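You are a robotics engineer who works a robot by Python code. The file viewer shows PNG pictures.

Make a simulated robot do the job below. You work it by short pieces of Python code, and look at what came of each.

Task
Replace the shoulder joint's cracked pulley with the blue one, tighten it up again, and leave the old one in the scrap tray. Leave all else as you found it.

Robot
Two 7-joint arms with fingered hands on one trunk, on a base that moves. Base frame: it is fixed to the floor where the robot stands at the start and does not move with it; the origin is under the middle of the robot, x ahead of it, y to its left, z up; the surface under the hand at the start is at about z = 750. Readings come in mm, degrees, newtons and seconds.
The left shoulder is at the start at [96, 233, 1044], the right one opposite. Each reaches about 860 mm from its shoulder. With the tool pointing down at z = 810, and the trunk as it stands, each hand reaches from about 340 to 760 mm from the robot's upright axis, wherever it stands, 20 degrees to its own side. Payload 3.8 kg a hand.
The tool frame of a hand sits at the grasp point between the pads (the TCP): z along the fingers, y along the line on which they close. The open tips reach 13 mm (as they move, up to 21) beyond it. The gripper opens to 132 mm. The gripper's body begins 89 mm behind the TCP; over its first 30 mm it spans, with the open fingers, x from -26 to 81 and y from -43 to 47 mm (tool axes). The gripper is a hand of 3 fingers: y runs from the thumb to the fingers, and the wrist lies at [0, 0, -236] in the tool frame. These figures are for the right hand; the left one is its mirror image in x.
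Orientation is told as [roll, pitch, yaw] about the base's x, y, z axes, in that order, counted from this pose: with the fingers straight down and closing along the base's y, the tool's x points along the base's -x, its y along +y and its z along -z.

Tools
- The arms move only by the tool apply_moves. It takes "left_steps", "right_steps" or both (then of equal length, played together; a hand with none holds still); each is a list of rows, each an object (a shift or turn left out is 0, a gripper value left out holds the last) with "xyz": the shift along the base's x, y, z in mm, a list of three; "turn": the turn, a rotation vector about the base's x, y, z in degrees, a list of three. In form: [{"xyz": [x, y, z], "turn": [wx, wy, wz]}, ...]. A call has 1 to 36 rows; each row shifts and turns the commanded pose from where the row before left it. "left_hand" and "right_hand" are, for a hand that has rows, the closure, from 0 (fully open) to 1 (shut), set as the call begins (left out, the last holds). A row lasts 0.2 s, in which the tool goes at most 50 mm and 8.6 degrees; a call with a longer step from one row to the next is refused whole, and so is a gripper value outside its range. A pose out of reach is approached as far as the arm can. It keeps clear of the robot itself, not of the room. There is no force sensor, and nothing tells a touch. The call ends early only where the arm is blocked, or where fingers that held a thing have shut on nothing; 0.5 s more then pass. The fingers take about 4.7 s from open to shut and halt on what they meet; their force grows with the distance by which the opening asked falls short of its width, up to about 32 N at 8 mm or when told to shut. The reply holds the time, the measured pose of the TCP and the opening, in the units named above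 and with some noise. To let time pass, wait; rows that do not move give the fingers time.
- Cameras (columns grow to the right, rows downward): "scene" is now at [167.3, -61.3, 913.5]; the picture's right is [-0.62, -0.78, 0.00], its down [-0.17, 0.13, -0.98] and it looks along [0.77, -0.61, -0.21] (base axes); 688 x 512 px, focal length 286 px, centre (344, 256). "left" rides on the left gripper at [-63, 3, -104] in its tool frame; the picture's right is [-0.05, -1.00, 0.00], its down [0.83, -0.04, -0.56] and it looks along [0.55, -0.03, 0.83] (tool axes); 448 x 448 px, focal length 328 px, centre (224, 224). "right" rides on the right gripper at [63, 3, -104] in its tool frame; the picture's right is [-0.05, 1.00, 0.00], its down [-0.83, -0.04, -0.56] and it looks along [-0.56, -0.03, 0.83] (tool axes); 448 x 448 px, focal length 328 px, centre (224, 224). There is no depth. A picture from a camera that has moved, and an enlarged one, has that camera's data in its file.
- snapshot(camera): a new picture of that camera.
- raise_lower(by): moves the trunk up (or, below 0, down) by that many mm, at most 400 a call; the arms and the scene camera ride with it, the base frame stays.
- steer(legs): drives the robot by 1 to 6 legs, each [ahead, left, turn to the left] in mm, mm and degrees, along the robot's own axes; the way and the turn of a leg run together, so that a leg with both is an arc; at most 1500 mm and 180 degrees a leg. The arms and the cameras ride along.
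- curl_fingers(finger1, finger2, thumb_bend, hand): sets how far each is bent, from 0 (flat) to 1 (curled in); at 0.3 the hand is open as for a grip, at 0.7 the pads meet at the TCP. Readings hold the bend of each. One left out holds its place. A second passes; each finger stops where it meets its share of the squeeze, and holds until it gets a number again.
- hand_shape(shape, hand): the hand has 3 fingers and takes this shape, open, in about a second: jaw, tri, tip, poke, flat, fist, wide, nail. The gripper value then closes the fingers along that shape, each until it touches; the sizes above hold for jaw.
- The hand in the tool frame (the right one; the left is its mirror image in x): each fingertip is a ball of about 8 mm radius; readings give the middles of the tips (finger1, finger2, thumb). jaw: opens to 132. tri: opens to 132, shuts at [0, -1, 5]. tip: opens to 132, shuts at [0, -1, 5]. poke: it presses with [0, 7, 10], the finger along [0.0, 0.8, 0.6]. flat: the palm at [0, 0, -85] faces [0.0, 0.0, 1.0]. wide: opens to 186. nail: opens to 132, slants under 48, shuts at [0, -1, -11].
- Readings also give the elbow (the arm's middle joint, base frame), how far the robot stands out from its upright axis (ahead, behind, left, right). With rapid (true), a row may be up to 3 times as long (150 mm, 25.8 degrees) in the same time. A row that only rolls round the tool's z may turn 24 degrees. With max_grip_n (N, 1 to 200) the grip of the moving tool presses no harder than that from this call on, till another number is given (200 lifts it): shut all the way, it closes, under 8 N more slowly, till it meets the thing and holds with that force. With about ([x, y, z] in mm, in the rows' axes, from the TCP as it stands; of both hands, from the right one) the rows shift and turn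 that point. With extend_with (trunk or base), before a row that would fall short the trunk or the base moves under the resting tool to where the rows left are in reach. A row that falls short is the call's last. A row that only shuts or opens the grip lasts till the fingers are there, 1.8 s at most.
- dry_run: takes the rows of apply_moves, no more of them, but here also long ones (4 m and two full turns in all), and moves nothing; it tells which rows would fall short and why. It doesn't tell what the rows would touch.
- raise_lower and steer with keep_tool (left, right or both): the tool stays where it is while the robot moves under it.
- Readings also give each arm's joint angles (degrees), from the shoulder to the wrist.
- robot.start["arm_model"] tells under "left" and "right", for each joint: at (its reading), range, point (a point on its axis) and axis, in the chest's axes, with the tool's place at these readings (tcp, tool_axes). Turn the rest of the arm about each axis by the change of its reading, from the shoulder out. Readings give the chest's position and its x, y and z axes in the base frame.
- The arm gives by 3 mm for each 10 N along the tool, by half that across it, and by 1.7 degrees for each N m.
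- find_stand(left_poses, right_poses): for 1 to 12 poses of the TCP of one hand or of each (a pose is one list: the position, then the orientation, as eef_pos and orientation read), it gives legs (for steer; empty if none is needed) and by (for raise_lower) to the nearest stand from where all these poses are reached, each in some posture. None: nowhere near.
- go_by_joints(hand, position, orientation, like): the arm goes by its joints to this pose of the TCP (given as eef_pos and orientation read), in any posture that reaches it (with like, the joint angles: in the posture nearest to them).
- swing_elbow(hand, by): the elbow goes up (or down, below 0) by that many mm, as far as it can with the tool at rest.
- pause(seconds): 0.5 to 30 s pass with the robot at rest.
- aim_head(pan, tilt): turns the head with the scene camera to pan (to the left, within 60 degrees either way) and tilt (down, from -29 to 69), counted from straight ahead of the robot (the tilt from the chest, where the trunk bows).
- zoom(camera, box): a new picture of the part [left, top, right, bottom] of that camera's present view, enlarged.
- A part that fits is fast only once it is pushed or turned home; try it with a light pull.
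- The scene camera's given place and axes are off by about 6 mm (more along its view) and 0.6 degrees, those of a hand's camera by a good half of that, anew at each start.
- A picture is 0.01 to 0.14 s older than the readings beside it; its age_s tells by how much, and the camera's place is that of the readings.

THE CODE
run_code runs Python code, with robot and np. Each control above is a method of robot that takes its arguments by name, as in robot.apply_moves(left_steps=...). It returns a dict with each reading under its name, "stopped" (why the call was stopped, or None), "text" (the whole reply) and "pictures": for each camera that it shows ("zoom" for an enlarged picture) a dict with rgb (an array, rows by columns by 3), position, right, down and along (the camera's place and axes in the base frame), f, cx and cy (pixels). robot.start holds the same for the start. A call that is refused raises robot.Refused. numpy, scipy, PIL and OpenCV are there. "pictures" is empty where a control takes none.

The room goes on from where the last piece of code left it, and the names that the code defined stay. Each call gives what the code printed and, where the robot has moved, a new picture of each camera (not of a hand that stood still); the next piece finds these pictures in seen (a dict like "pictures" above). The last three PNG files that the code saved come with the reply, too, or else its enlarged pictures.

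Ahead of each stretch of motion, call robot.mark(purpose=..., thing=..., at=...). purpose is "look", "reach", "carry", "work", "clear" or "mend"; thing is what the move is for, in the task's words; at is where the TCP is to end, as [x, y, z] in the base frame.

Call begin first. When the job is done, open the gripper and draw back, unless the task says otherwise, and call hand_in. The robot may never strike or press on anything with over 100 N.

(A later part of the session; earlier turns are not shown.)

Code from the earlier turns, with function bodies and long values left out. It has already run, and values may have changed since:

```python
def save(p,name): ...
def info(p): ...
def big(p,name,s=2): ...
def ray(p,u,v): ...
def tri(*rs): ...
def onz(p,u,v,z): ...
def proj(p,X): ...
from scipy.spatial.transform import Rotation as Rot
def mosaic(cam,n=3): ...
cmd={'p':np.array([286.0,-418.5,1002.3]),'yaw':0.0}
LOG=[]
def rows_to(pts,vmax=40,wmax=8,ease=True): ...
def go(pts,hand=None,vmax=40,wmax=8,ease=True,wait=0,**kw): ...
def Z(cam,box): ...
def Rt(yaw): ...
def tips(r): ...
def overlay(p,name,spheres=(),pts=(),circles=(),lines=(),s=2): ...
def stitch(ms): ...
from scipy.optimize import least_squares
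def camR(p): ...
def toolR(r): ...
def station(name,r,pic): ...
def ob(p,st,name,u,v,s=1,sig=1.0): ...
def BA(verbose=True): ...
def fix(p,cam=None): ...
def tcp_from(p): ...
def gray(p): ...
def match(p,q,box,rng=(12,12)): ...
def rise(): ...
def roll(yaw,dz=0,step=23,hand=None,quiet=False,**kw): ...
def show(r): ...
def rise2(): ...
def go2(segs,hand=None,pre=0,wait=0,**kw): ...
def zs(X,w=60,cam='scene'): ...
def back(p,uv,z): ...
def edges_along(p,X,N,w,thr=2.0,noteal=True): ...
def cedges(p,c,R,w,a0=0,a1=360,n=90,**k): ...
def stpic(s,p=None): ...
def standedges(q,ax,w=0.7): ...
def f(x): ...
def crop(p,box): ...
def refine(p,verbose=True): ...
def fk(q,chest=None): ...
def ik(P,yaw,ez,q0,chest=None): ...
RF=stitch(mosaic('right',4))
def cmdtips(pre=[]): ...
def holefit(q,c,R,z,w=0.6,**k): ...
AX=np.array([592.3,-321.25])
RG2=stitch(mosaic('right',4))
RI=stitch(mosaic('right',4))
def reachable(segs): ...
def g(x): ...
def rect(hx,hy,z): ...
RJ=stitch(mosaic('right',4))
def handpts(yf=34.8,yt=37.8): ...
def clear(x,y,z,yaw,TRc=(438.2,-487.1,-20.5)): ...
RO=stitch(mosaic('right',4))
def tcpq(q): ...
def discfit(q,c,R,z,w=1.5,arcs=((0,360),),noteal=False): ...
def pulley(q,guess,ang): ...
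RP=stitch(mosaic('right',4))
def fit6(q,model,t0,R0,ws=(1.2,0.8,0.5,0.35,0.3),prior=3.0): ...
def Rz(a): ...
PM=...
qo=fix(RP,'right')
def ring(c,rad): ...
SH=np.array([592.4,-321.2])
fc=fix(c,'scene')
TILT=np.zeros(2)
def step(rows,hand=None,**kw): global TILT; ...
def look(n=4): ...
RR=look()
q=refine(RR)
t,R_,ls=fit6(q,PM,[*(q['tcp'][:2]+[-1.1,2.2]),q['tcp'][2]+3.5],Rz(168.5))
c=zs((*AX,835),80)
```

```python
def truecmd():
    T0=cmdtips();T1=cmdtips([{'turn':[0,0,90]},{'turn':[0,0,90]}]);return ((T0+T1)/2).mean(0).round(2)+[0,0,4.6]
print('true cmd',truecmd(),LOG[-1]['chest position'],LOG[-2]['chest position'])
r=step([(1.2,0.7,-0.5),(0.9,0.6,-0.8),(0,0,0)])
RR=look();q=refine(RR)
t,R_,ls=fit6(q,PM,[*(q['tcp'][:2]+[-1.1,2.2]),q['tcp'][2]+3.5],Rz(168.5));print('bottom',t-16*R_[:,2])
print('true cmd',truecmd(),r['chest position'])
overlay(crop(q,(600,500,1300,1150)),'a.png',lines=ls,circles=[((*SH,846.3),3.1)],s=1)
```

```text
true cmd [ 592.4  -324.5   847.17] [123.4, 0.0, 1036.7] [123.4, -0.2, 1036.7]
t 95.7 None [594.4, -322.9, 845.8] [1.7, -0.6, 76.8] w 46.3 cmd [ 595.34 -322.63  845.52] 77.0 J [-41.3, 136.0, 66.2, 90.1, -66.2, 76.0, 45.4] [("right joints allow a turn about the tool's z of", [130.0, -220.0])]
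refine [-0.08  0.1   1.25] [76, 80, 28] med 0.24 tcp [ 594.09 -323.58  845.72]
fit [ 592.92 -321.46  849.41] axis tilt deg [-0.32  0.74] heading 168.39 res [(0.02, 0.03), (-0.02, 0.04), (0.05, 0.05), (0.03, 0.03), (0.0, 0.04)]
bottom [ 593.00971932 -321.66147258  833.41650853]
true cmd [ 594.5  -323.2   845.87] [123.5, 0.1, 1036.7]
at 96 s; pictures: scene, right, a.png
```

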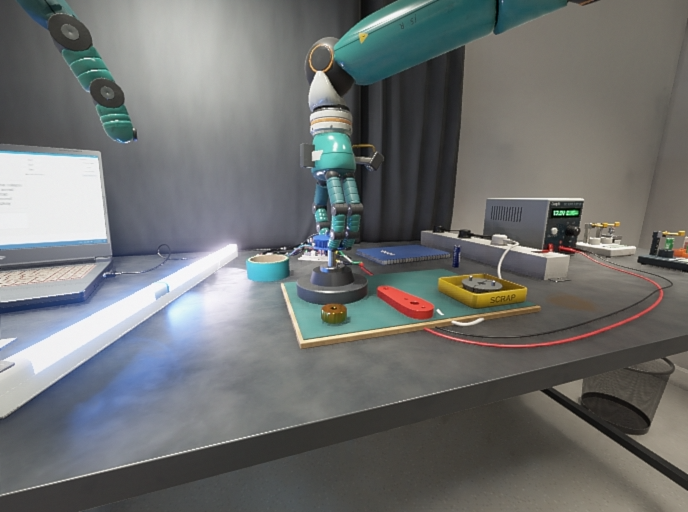

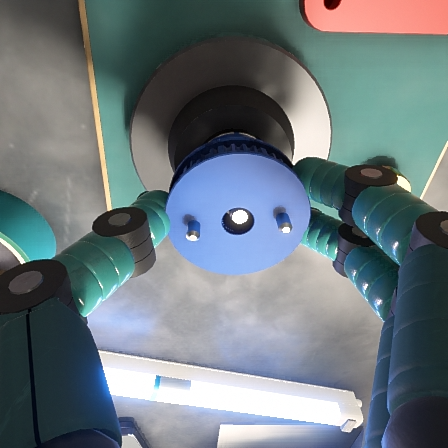

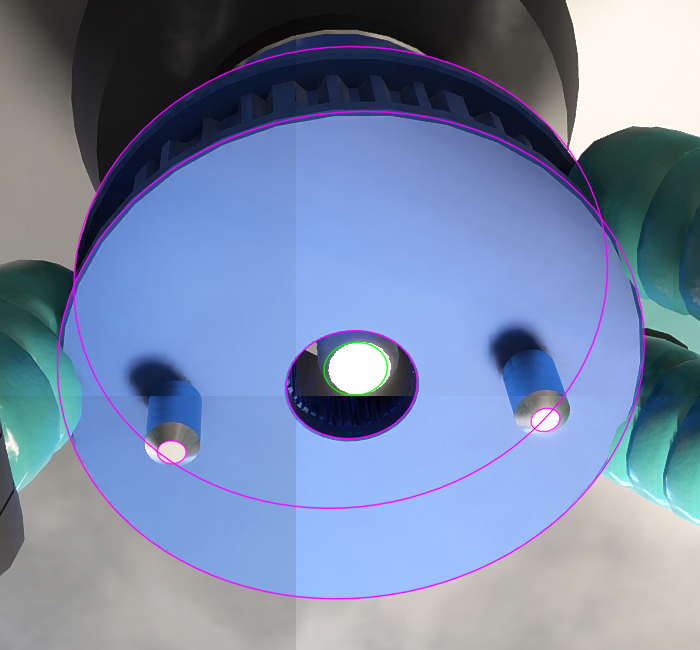

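```python
r=step([(-0.4,0,-1.5),(0,0,-2),(0,0,-2),(0,0,-2)])
RR=look();q=refine(RR)
t,R_,ls=fit6(q,PM,[*(q['tcp'][:2]+[-1.1,2.2]),q['tcp'][2]+3.5],Rz(168.5));print('bottom',t-16*R_[:,2],'rel',t-q['tcp'])
if t[2]<843.3 and np.degrees(np.hypot(*R_[:2,2]))<2:
    dz=t[2]-0.4-820.1+0.7
    r=step([(0,0,-dz*k) for k in (0.1,0.2,0.2,0.2,0.15,0.1,0.05)])
    RR=look();q=refine(RR)
    t,R_,ls=fit6(q,PM,[*(q['tcp'][:2]+[-1.1,2.2]),q['tcp'][2]+3.5],Rz(168.5));print('bottom',t-16*R_[:,2],'rel',t-q['tcp'])
c=zs((*AX,822),80);overlay(fix(c,'scene'),'b.png',circles=[((*SH,804.2),28),((*SH,820.1),28)])
```

```text
t 96.8 None [594.6, -323.1, 838.6] [1.8, -0.8, 77.0] w 46.3 cmd [ 594.94 -322.63  838.02] 77.0 J [-43.9, 136.0, 68.3, 90.0, -67.3, 75.8, 45.6] [("right joints allow a turn about the tool's z of", [130.0, -220.0])]
refine [-1.57  0.13  0.2 ] [75, 80, 24] med 0.24 tcp [ 593.8  -323.75  838.1 ]
fit [ 592.36 -321.58  841.98] axis tilt deg [-0.05  0.9 ] heading 168.33 res [(0.0, 0.03), (0.06, 0.07), (0.04, 0.04), (0.03, 0.03), (0.01, 0.04)]
bottom [ 592.37550841 -321.83464918  825.97767749] rel [-1.43884433  2.16852027  3.87460379]
t 98.6 None [592.8, -322.8, 817.2] [1.6, -0.7, 76.8] w 46.3 cmd [ 594.94 -322.63  815.84] 77.0 J [-45.5, 136.3, 66.9, 91.0, -68.2, 72.4, 46.0] [("right joints allow a turn about the tool's z of", [130.0, -220.0])]
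refine [ 0.57 -0.54 -0.12] [75, 76, 43] med 0.3 tcp [ 592.76 -324.11  816.7 ]
fit [ 591.67 -321.8   820.54] axis tilt deg [-0.41  0.84] heading 168.43 res [(-0.01, 0.03), (0.08, 0.12), (0.04, 0.04), (0.03, 0.03), (0.02, 0.03)]
bottom [ 591.78588561 -322.03454541  804.54339555] rel [-1.09136899  2.31167589  3.84136861]
at 99 s; pictures: scene, right, b.png
```

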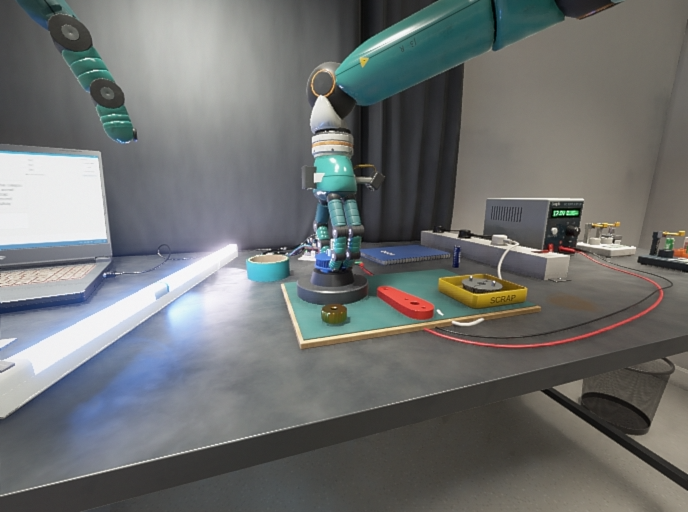

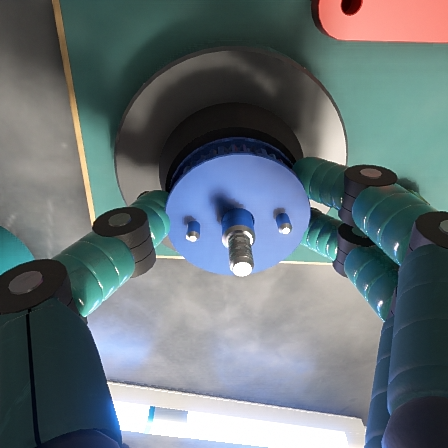

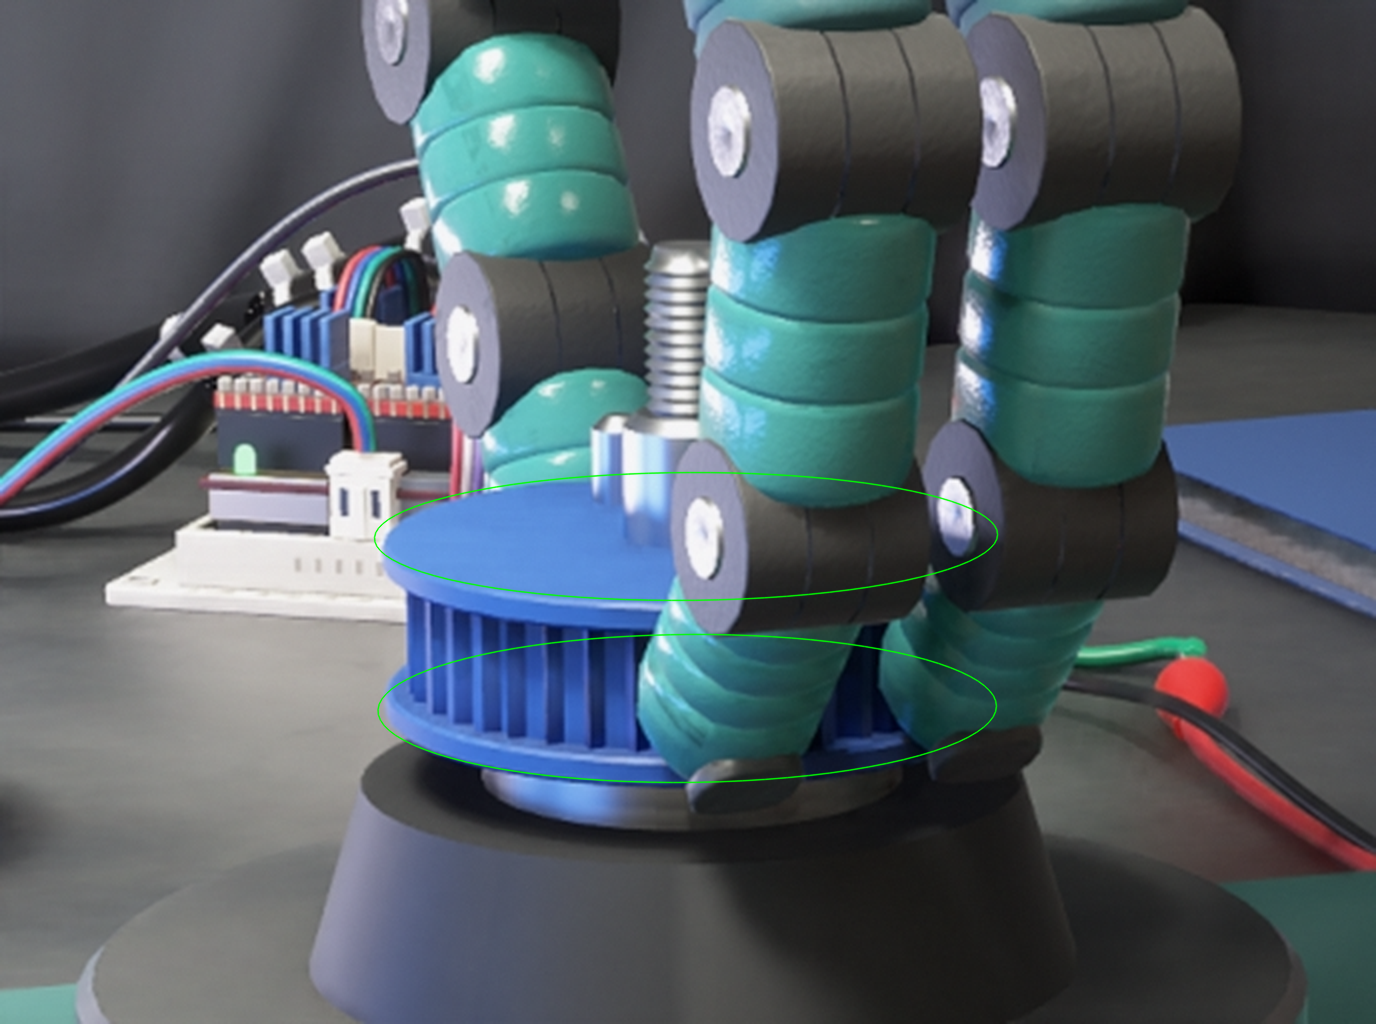

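```python
LM=[((-17.1,0,0),2.92,((0,360),),1),((0,0,0),6.55,((0,360),),.5),((17.0,0,0),2.91,((0,360),),1),((66,0,0),3.95,((0,360),),.7)]
print('ref');fit6(refine(RF),LM,[592,-321.4,832],Rz(-11.4),prior=0.3)
qj=fix(RJ,'right');print(tcpq(qj)[0]);tl,Rl_,ls=fit6(qj,LM,[464,-361.8,772],Rz(-11.7),ws=(1.5,1.5,1,0.6,0.4),prior=0.3)
overlay(crop(qj,(550,50,1250,850)),'a.png',lines=ls,s=1)
LG=tl+Rl_@[31.3,0,0];LG[2]=773.3;print(LG)
cmd['p']=truecmd();print(cmd,TILT)
robot.mark(purpose='clear',thing='blue pulley',at=[593,-323,866])
r=step([(0,0,0),(-0.5,0.5,6,0,0,0),(-0.5,0.5,14,-0.3,-0.5,0),(0,0,18,-0.4,-0.6,-3),(-2,-1,12,-0.3,-0.4,-4)],hand=0.48)
RT=look();q=refine(RT)
tp,Rp,ls=fit6(q,PM,[592.2,-321.4,820.3],Rz(168.5),prior=0.2)
overlay(crop(q,(600,300,1200,900)),'b.png',lines=ls,s=1)
c=zs((*AX,822),80);save(c,'c.png');cblue=c
```

```text
ref
refine [-0.79  0.24  0.49] [80, 77, 50] med 0.22 tcp [ 590.02 -311.6   880.34]
fit [ 591.84 -321.38  832.22] axis tilt deg [0.22 0.67] heading -11.4 res [(-0.0, 0.03), (-0.01, 0.02), (-0.02, 0.04), (-0.0, 0.02)]
[ 493.61868981 -367.12994587  834.32054705]
fit [ 463.61 -362.74  771.74] axis tilt deg [-0.19  0.19] heading -11.52 res [(0.0, 0.03), (-0.11, 0.11), (-0.0, 0.03), (0.01, 0.02)]
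[ 494.28253425 -368.98989863  773.3       ]
{'p': array([ 594.1 , -323.2 ,  816.37]), 'yaw': 76.99999999999999} [1.  1.5]
t 100.9 None [590.7, -322.5, 865.4] [-0.2, -0.1, 69.9] w 67.7 cmd [ 591.1  -323.2   866.37] 70.0 J [-38.4, 134.2, 66.7, 93.0, -67.9, 77.6, 54.5] [("right joints allow a turn about the tool's z of", [120.0, -230.0])]
refine [-0.14  0.89  1.96] [80, 80, 43] med 0.22 tcp [ 589.25 -323.73  864.82]
fit [ 591.71 -321.69  820.16] axis tilt deg [-0.02  0.43] heading 168.28 res [(-0.02, 0.03), (0.09, 0.11), (0.05, 0.05), (0.02, 0.02), (-0.02, 0.03)]
at 101 s; pictures: scene, right, a.png, b.png, c.png
```

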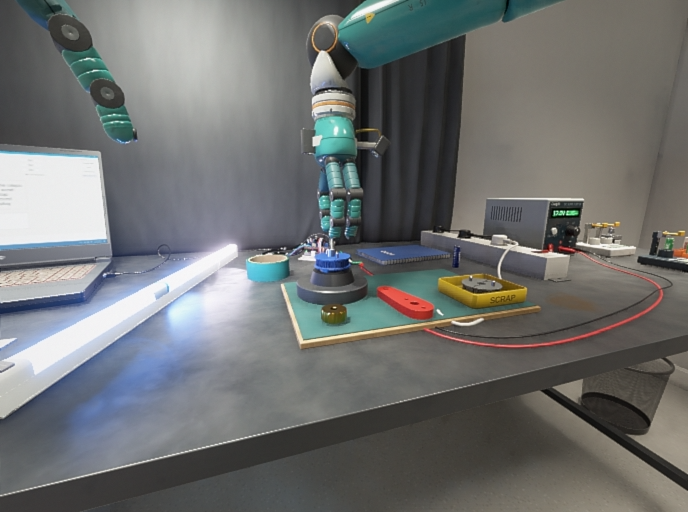

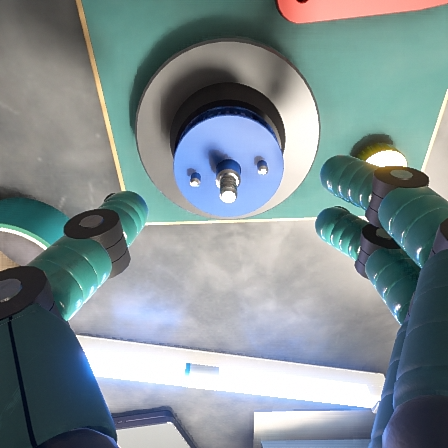

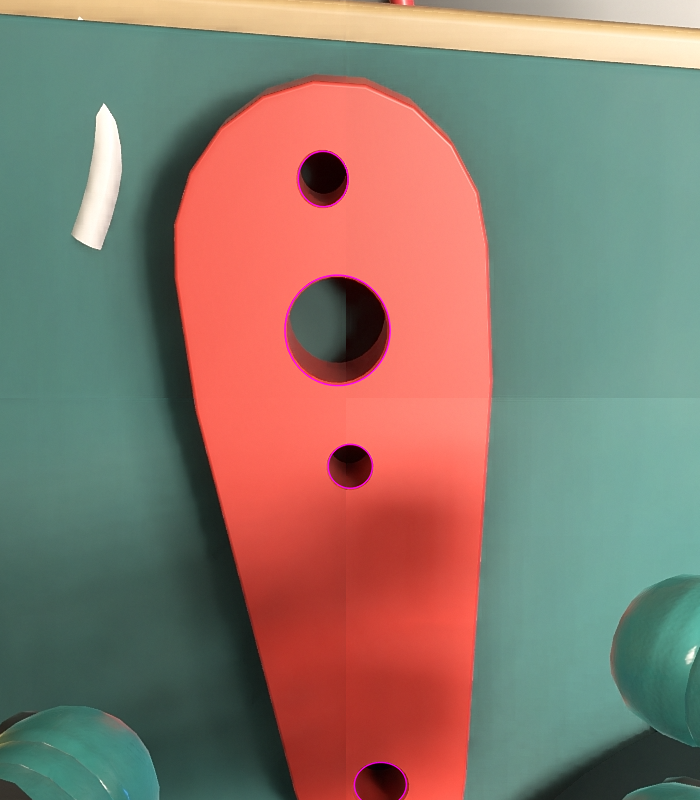

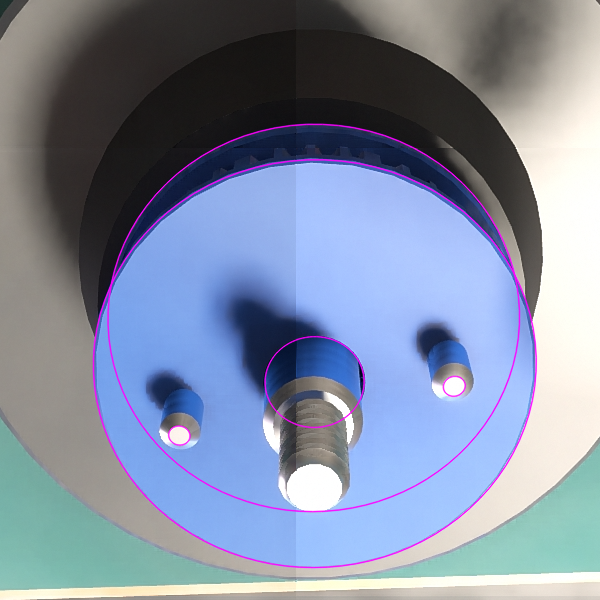

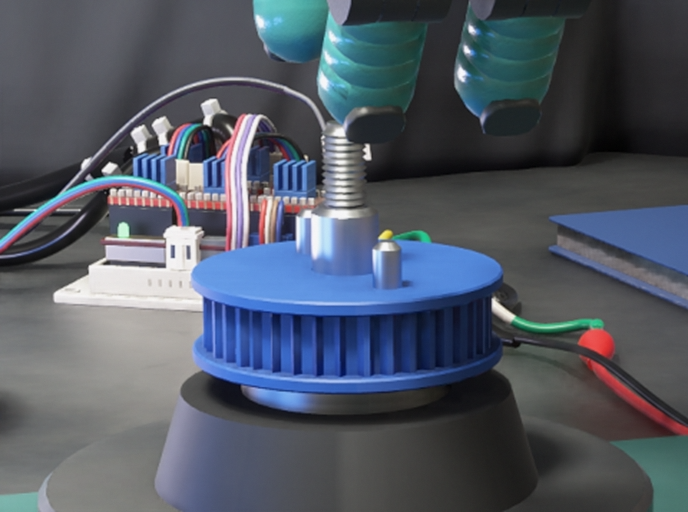

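```python
robot.mark(purpose='reach',thing='red link',at=LG.tolist())
r=go2(reachable([([(580,-328,877,57),(522,-357,868,10),(496,-368.5,835,-14),(LG[0],LG[1],812,-14),(LG[0],LG[1],788,-14)],25,8.4),([(*LG,-14)],5,8)]),hand=0.66)
RU=look();q=fix(RU,'right');T,Rc=tcpq(q)
t,R_,ls=fit6(q,LM,tl,Rl_,ws=(1.5,1.5,1,0.6,0.4),prior=0.3);print('tcp in link',(R_.T@(T-t)).round(2))
q0_=refine(RG2);t0_,R0_,_=fit6(q0_,LM,[592,-321,832],Rz(-11.8),prior=0.3);print('first grasp',(R0_.T@(q0_['tcp']-t0_)).round(2))
c=zs((494,-360,772),110);save(c,'a.png')
```

```text
t 104.5 None [494.6, -367.2, 774.9] [0.3, -0.2, -14.0] w 44.7 cmd [ 494.28 -368.99  773.3 ] -14.0 J [-41.1, 118.6, 56.9, 114.5, -80.3, 65.7, 143.8] [("right joints allow a turn about the tool's z of", [20.0, -310.0])]
fit [ 464.74 -362.76  771.13] axis tilt deg [-0.18  0.22] heading -11.47 res [(0.01, 0.05), (-0.11, 0.11), (-0.01, 0.04), (-0.0, 0.02)]
tcp in link [31.26  0.24  2.66]
refine [-0.49  0.59 -0.16] [42, 79, 50] med 0.46 tcp [ 622.85 -326.98  832.04]
fit [ 591.86 -320.95  832.16] axis tilt deg [-0.12  1.01] heading -11.81 res [(0.02, 0.04), (-0.02, 0.04), (-0.0, 0.04), (-0.0, 0.01)]
first grasp [31.57  0.45 -0.29]
at 105 s; pictures: scene, right, a.png
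```

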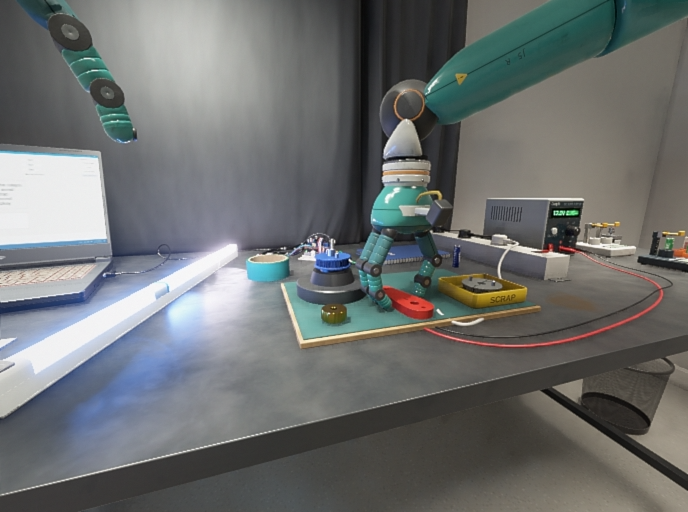

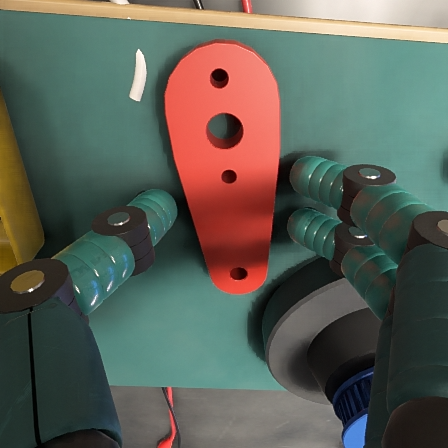

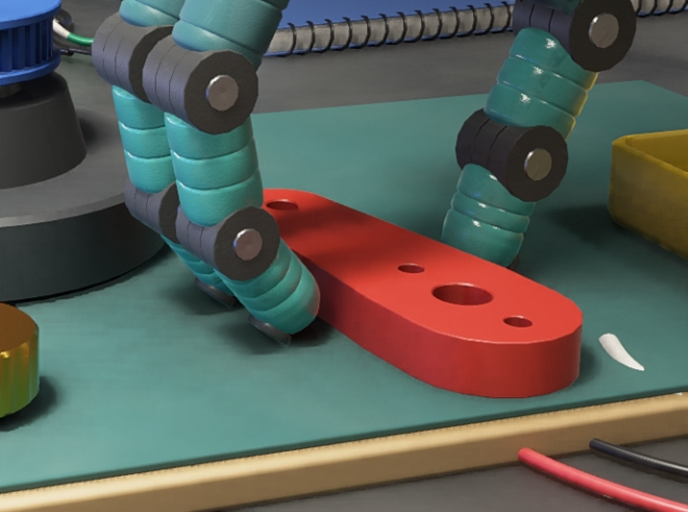

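```python
TILT=np.zeros(2)
r=step([(0,0,-0.7,0.97,-0.24,0),(0,0,-0.7,0.97,-0.24,0)])
RU=look();q=fix(RU,'right');T,Rc=tcpq(q)
t,R_,ls=fit6(q,LM,tl,Rl_,ws=(1.5,1.5,1,0.6,0.4),prior=0.3);rel=R_.T@(T-t);print('tcp in link',rel.round(2))
if rel[2]<2.5 and abs(rel[1])<2.5:
    r=step([(0,0,0)],hand=1.0,max_grip_n=15);print(r['right_fingertips'])
    RU=look();q=fix(RU,'right');T,Rc=tcpq(q)
    t,R_,ls=fit6(q,LM,tl,Rl_,ws=(1.5,1.5,1,0.6,0.4),prior=1);rel=R_.T@(T-t);print('tcp in link',rel.round(2))
c=zs((494,-360,772),110);save(c,'a.png')
```

```text
t 105.4 None [495.4, -369.1, 775.5] [1.8, -0.2, -14.0] w 44.9 cmd [ 494.28 -368.99  771.9 ] -14.0 J [-41.2, 117.6, 56.8, 114.2, -79.3, 64.8, 142.2] [("right joints allow a turn about the tool's z of", [30.0, -310.0])]
fit [ 463.9  -362.64  771.45] axis tilt deg [-0.21  0.19] heading -11.6 res [(0.03, 0.05), (-0.1, 0.1), (-0.01, 0.04), (-0.0, 0.01)]
tcp in link [31.23 -0.62  3.1 ]
at 105 s; pictures: scene, a.png
```

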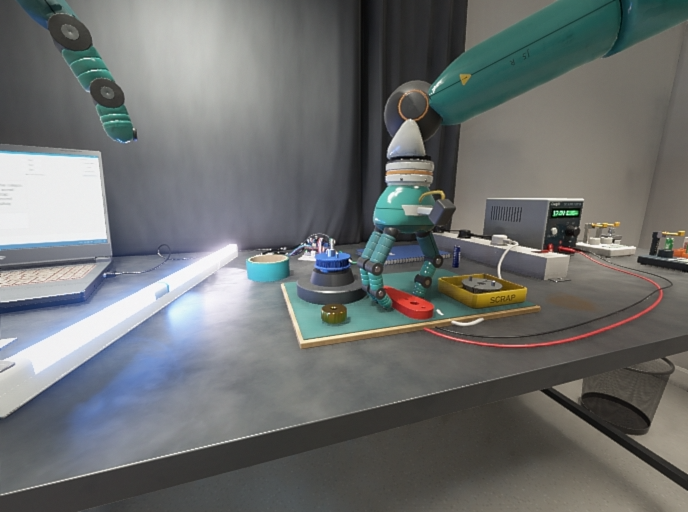

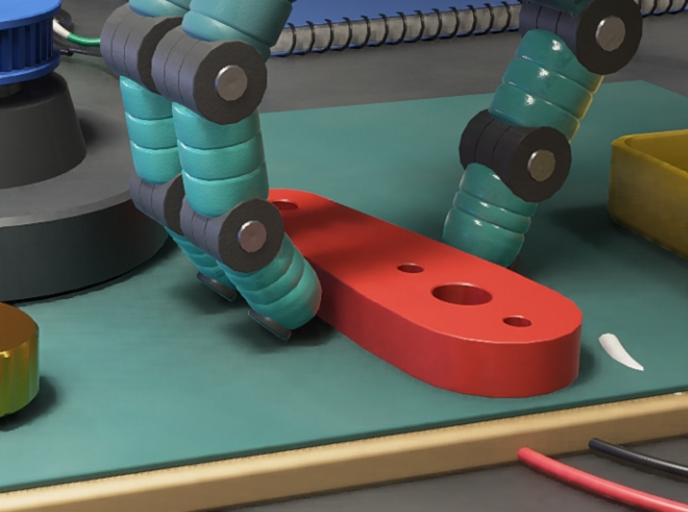

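```python
r=step([(0,0,2.3,-0.97,0.24,0),(0,0,0),(0,0,0),(0,0,0),(0,0,0)],hand=1.0,max_grip_n=15);print(r['right_fingertips'])
RU=look();q=fix(RU,'right');T,Rc=tcpq(q)
t,R_,ls=fit6(q,LM,tl,Rl_,ws=(1.5,1.5,1,0.6,0.4),prior=1);rel=R_.T@(T-t);print('tcp in link',rel.round(2))
c=zs((494,-360,772),110);big(c,'a.png')
```

```text
t 106.8 None [495.0, -369.1, 775.2] [0.7, 0.0, -14.1] w 29.2 cmd [ 494.28 -368.99  774.2 ] -14.0 J [-40.9, 118.3, 56.7, 114.3, -79.8, 65.5, 143.2] [("right joints allow a turn about the tool's z of", [30.0, -310.0])]
[[12.4, 18.0, 5.8], [-11.9, 19.7, 4.7], [-0.9, -27.1, 4.1]]
fit [ 463.91 -361.64  771.92] axis tilt deg [ 5.94 26.52] heading -11.37 res [(0.54, 0.54), (0.01, 0.05), (-0.03, 0.12), (0.02, 0.1)]
tcp in link [31.27 -2.76  1.91]
at 107 s; pictures: scene, right, a.png
```

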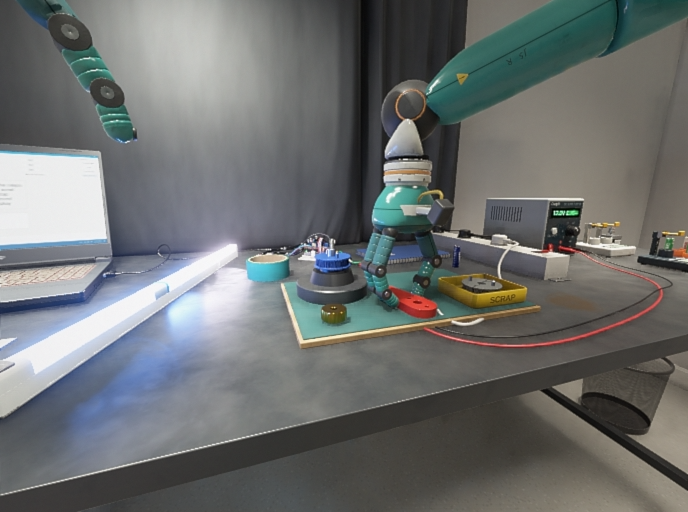

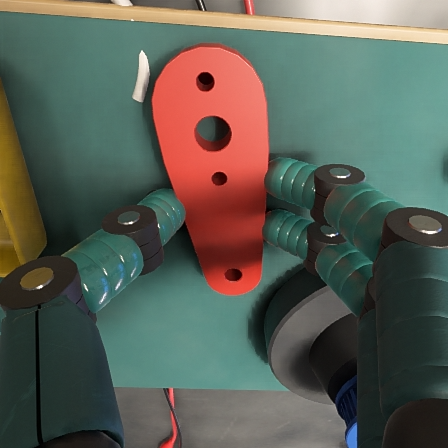

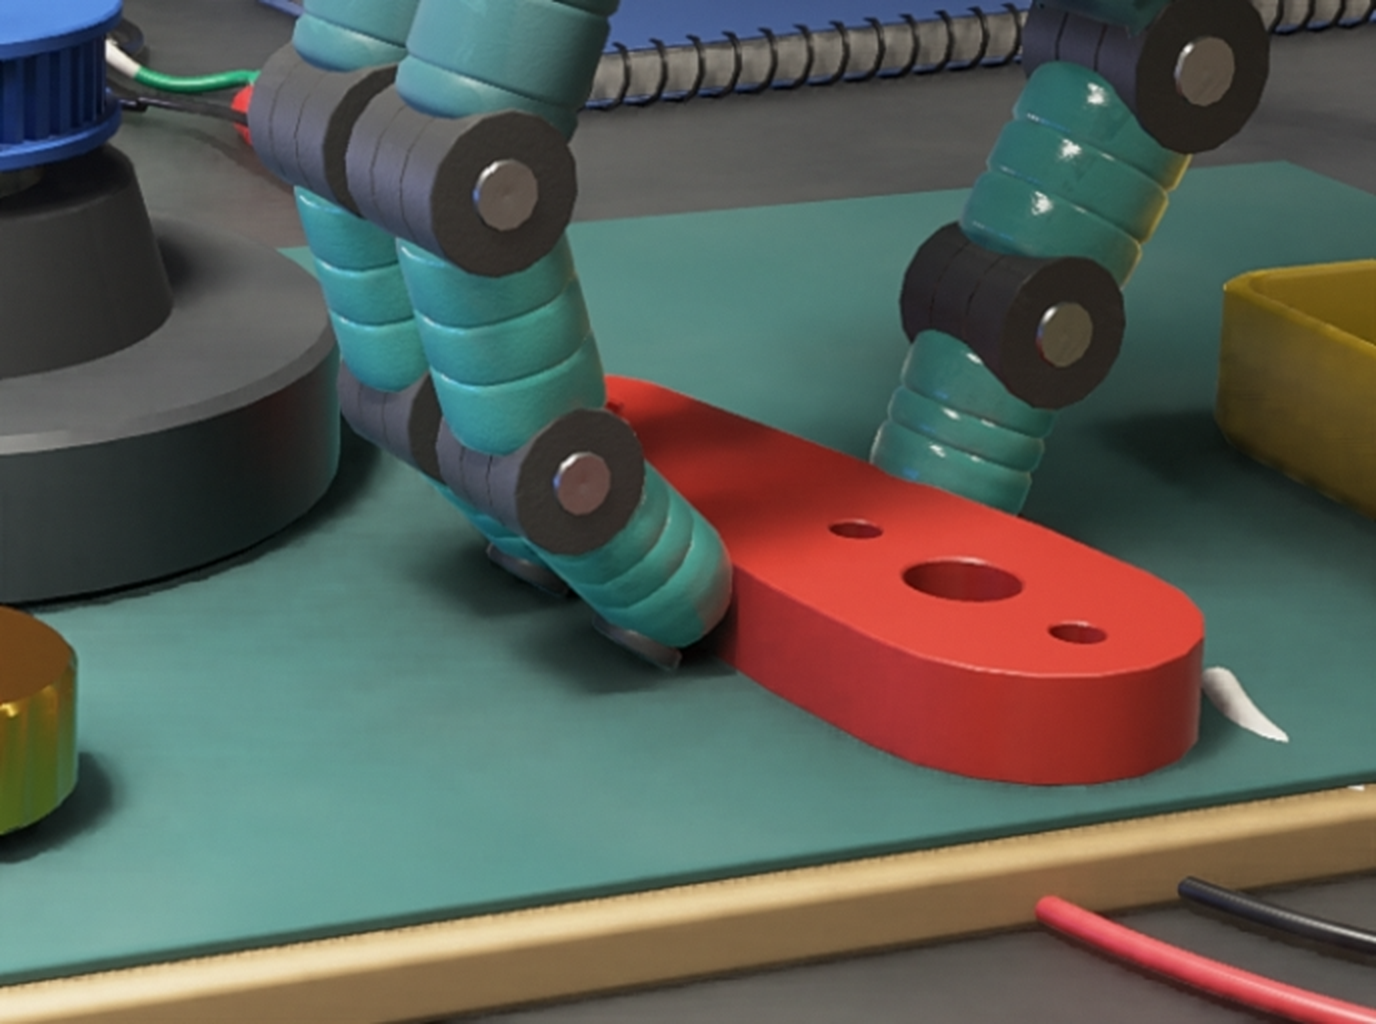

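```python
from scipy import ndimage as ndi
LM2=LM+[((-17.1,0,-12),2.85,((-50,50),),1),((0,0,-12),6.35,((-55,55),),1),((17,0,-12),2.85,((-30,30),),.7)]
def linkfit(q,zrel=-2.5,prior=3):
    T,Rc=tcpq(q);im=q['rgb'].astype(float)
    red=(im[...,0]>1.45*im[...,1])&(im[...,0]>40)
    lab,n=ndi.label(red);sel=lab==lab[850,900]
    rr=im[...,0];holes=ndi.binary_fill_holes(sel)&~sel
    lab,n=ndi.label(holes);sz=ndi.sum(holes,lab,range(1,n+1));k=np.argsort(sz)[::-1][:2]
    cs=[np.array(ndi.center_of_mass(lab==i+1))[::-1] for i in k]
    P=[back(q,c_,T[2]+zrel-6)[0] for c_ in cs]
    d=P[0]-P[1];a=np.degrees(np.arctan2(d[1],d[0]));a=(a+90)%180-90
    t,R_,ls=fit6(q,LM,[*P[0][:2],T[2]+zrel],Rz(a),ws=(2,1.5,1.2,1,0.6),prior=0.1)
    t,R_,ls=fit6(q,LM2,t,R_,ws=(0.8,0.6,0.5,0.35),prior=prior)
    print('tcp in link',(R_.T@(T-t)).round(2));return t,R_,ls
t,R_,ls=linkfit(q)
robot.mark(purpose='carry',thing='red link, onto the blue pulley\'s pins',at=[623,-325,834.5])
r=go2([([(*cmd['p'][:2],795,-14)],6,8)]);print(r['right_fingertips'])
RV=look();q=fix(RV,'right');t,R_,ls=linkfit(q)
overlay(crop(q,(500,100,1300,1250)),'a.png',lines=ls,s=1)
c=zs((494,-365,790),110);overlay(fix(c,'scene'),'b.png',lines=ls[:4])
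```

```text
fit [ 463.41 -367.41  771.52] axis tilt deg [-0.08  0.02] heading -10.11 res [(-0.01, 0.04), (-0.12, 0.12), (-0.0, 0.04), (-0.0, 0.02)]
fit [ 463.62 -367.47  770.96] axis tilt deg [-0.13  1.48] heading -10.1 res [(0.04, 0.08), (-0.08, 0.08), (0.0, 0.04), (-0.01, 0.02), (0.04, 0.04), (0.22, 0.22), (-0.06, 0.14)]
tcp in link [30.55  3.49  3.46]
t 108.3 None [492.7, -369.5, 794.0] [1.0, -0.1, -14.1] w 28.8 cmd [ 494.28 -368.99  795.  ] -14.0 J [-38.3, 116.8, 57.8, 114.6, -78.3, 69.0, 142.5] [("right joints allow a turn about the tool's z of", [30.0, -310.0])]
[[12.2, 19.5, 4.9], [-11.9, 19.7, 4.7], [0.4, -25.6, 3.9]]
fit [ 462.43 -367.69  791.1 ] axis tilt deg [-0.43  0.04] heading -10.26 res [(0.03, 0.04), (-0.12, 0.12), (-0.0, 0.03), (0.0, 0.02)]
fit [ 462.64 -367.75  790.53] axis tilt deg [-0.4   2.02] heading -10.25 res [(0.05, 0.06), (-0.09, 0.09), (0.0, 0.03), (-0.01, 0.02), (0.14, 0.14), (0.23, 0.23), (-0.17, 0.17)]
tcp in link [30.76  2.71  3.11]
at 108 s; pictures: scene, right, a.png, b.png
```

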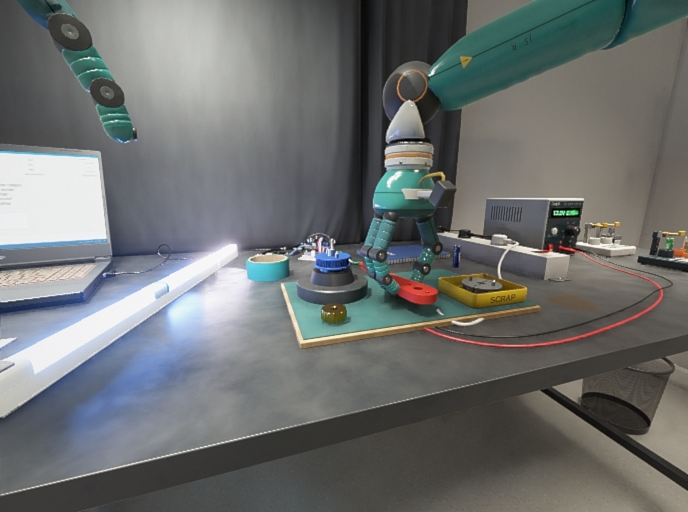

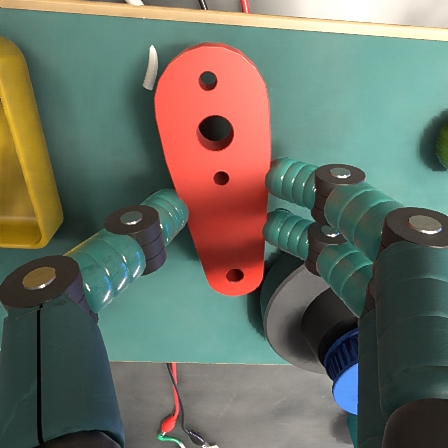

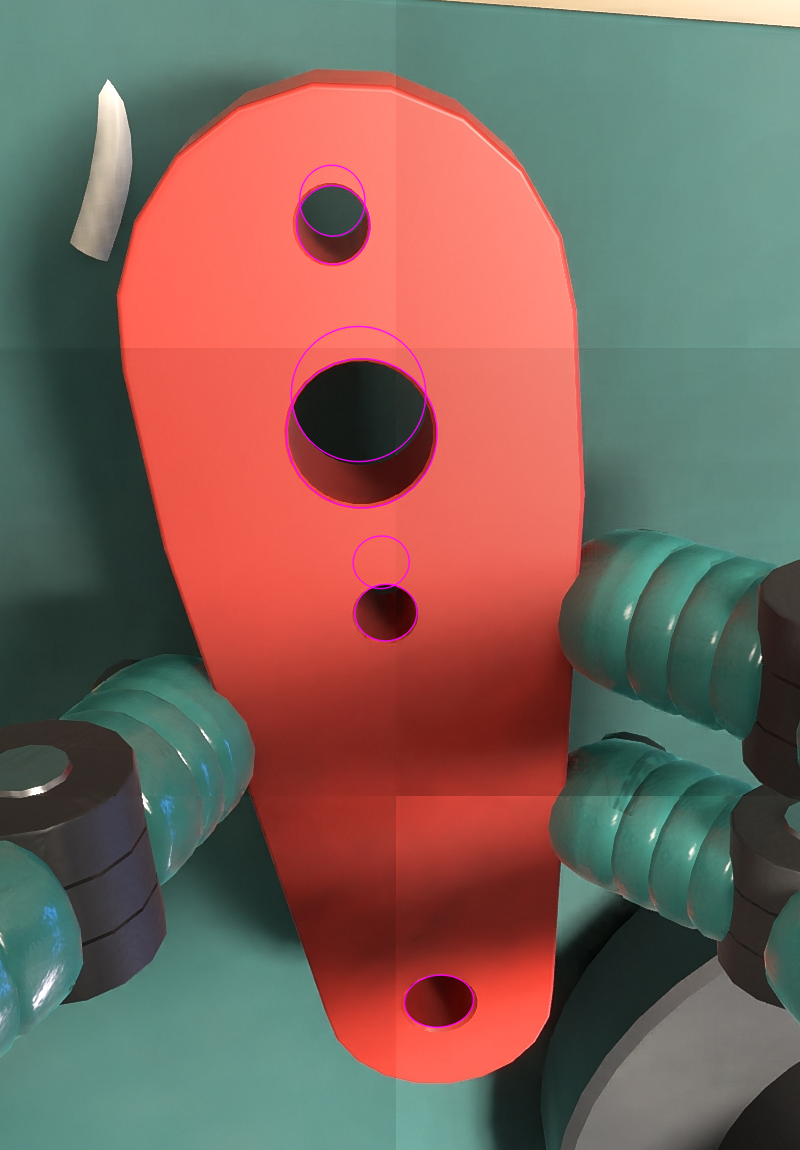

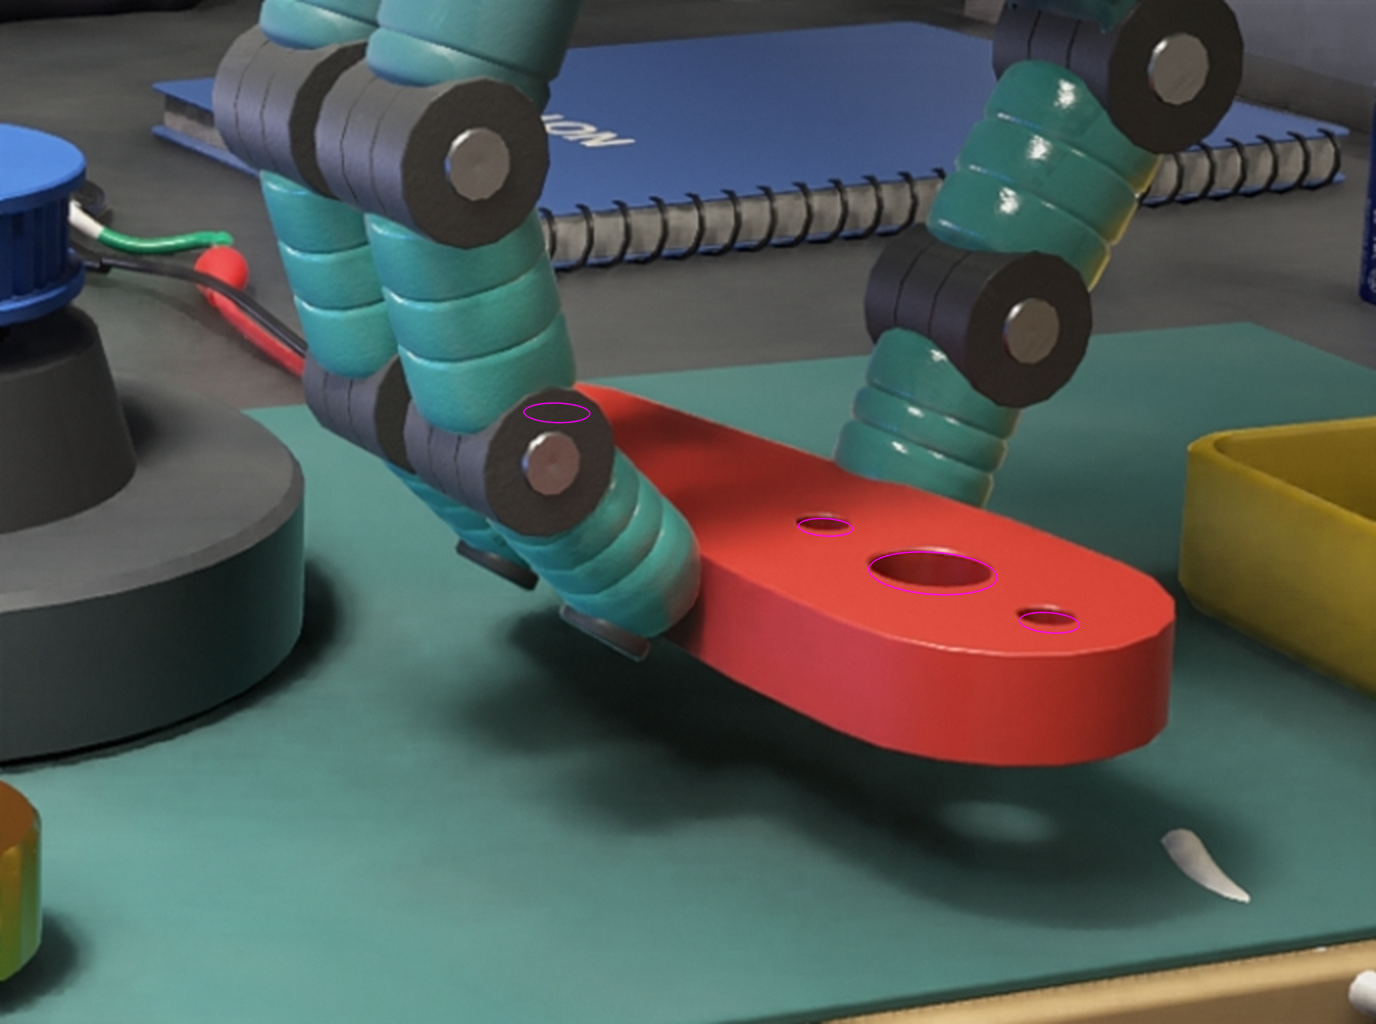

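```python
print('flat references');fit6(qj,LM2,tl,Rl_,ws=(0.8,0.6,0.5,0.35));qi=refine(RI,False);linkfit(qi,0)
robot.mark(purpose='carry',thing='red link, onto the blue pulley\'s pins',at=[622.7,-325.1,834.8])
r=go2(reachable([([(495,-369,830,-14),(508,-366,864,-14.2),(550,-352,881,-14.7),(605,-331,882,-15.3),(622.2,-325.6,878,-15.45),(622.2,-325.6,866.5,-15.45)],25,8)]))
RW=look();q=refine(RW);t,R_,ls=linkfit(q);print('bottom',t-12*R_[:,2],'true cmd',truecmd())
c=zs((*AX,845),90);overlay(fix(c,'scene'),'b.png',lines=ls[:4],circles=[((*SH,830),6),((*SH,846.3),3.1)])
```

```text
flat references
fit [ 463.75 -362.78  771.14] axis tilt deg [-0.43  0.86] heading -11.51 res [(0.04, 0.06), (-0.09, 0.09), (0.01, 0.03), (0.01, 0.02), (0.01, 0.01), (0.1, 0.1), (0.16, 0.16)]
fit [ 578.1  -305.17  872.7 ] axis tilt deg [ 0.04 -2.09] heading -45.28 res [(0.03, 0.11), (0.05, 0.2), (0.03, 0.2)]
fit [ 578.1  -305.13  871.83] axis tilt deg [-2.93 -3.76] heading -45.33 res [(0.01, 0.09), (0.05, 0.2), (-0.04, 0.11), (0.11, 0.11)]
tcp in link [46.12 16.49 -1.1 ]
t 110.7 None [621.0, -326.5, 865.3] [0.9, -0.2, -15.6] w 28.8 cmd [ 622.2 -325.6  866.5] -15.45 J [-37.8, 139.1, 63.1, 83.9, -63.6, 76.3, 134.3] [("right joints allow a turn about the tool's z of", [40.0, -310.0])]
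refine [1.05 0.46 0.15] [44, 79, 50] med 0.38 tcp [ 621.33 -326.48  865.08]
fit [ 590.5  -322.9   862.04] axis tilt deg [-0.73  0.05] heading -11.82 res [(0.03, 0.05), (-0.11, 0.11), (-0.0, 0.03), (0.01, 0.02)]
fit [ 590.68 -322.97  861.54] axis tilt deg [-0.55  2.27] heading -11.8 res [(0.05, 0.07), (-0.09, 0.09), (0.01, 0.03), (0.01, 0.02), (0.11, 0.11), (0.26, 0.26), (-0.16, 0.18)]
tcp in link [30.78  2.71  3.1 ]
bottom [ 590.79463421 -323.44479158  849.54946537] true cmd [ 621.88 -325.5   865.77]
at 111 s; pictures: scene, right, b.png
```

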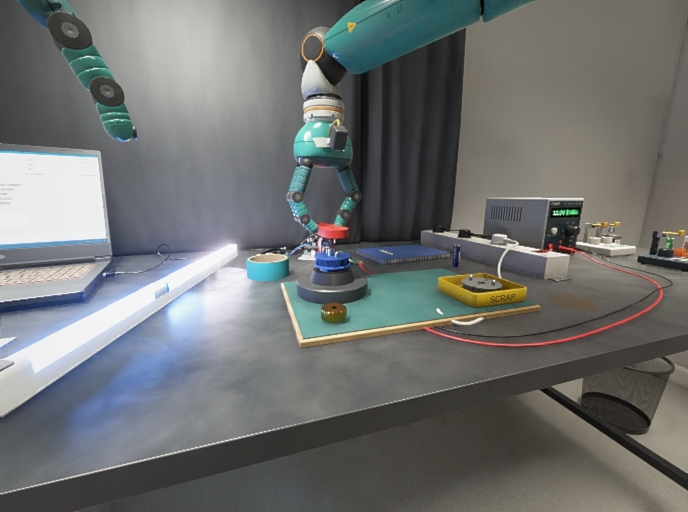

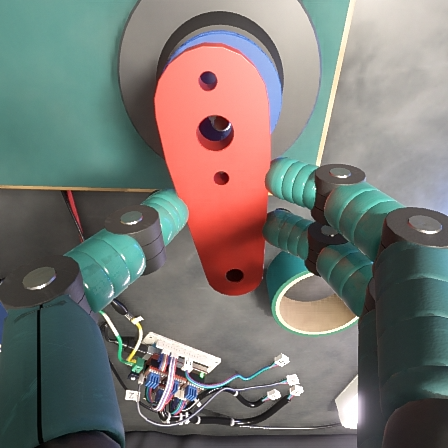

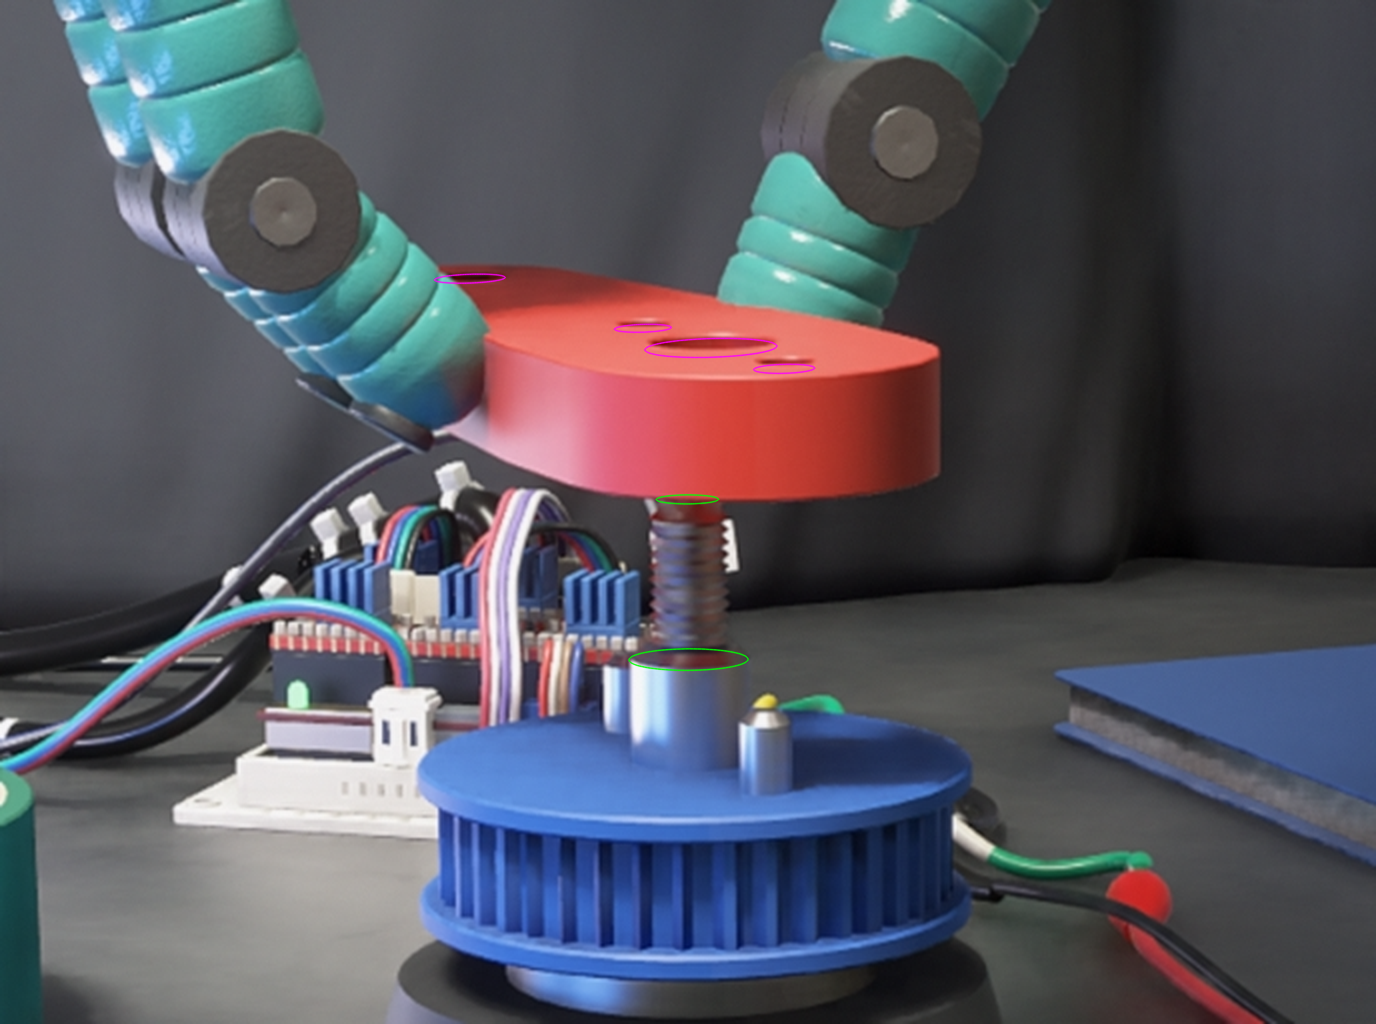

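```python
r=step([(0.9,0.9,-0.7,0.5,0.05,0.05),(0.5,0.6,-1.3,0.4,0.05,0.05),(0,0,-3),(0,0,-4.5),(0,0,-4.5),(0,0,-2.5)])
def linkfit2(q,Trel,Rrel):
    T,Rc=tcpq(q)
    t,R_,ls=fit6(q,LM2,T+Rc@Trel,Rc@Rrel,ws=(1.0,0.8,0.6,0.5,0.35));print('tcp in link',(R_.T@(T-t)).round(2),'bottom',(t-12*R_[:,2]).round(2));return t,R_,ls
T,Rc=tcpq(q);Trel=Rc.T@(t-T);Rrel=Rc.T@R_
RW=look();q=refine(RW);t,R_,ls=linkfit2(q,Trel,Rrel);print('stud',holefit(q,SH,3.1,846.3,0.6))
c=zs((*AX,835),90);overlay(fix(c,'scene'),'b.png',lines=ls[:4],circles=[((*SH,830),6),((*SH,846.3),3.1)])
```

```text
t 112.3 None [623.3, -324.0, 849.2] [1.7, 0.4, -15.5] w 28.9 cmd [ 623.6 -324.1  850. ] -15.35 J [-39.5, 139.8, 62.5, 83.2, -62.6, 74.1, 133.3] [("right joints allow a turn about the tool's z of", [40.0, -310.0])]
refine [-0.07  0.28  0.13] [44, 79, 50] med 0.35 tcp [ 623.35 -324.18  849.63]
fit [ 592.71 -320.68  845.87] axis tilt deg [-1.07  0.68] heading -11.96 res [(0.06, 0.09), (-0.09, 0.09), (-0.01, 0.03), (-0.01, 0.02), (0.05, 0.05), (0.21, 0.25), (0.05, 0.18)]
tcp in link [30.76  2.9   3.15] bottom [ 592.94 -320.82  833.87]
stud (array([ 592.14, -321.07,    3.04]), np.float64(0.011), 60)
at 112 s; pictures: scene, right, b.png
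```

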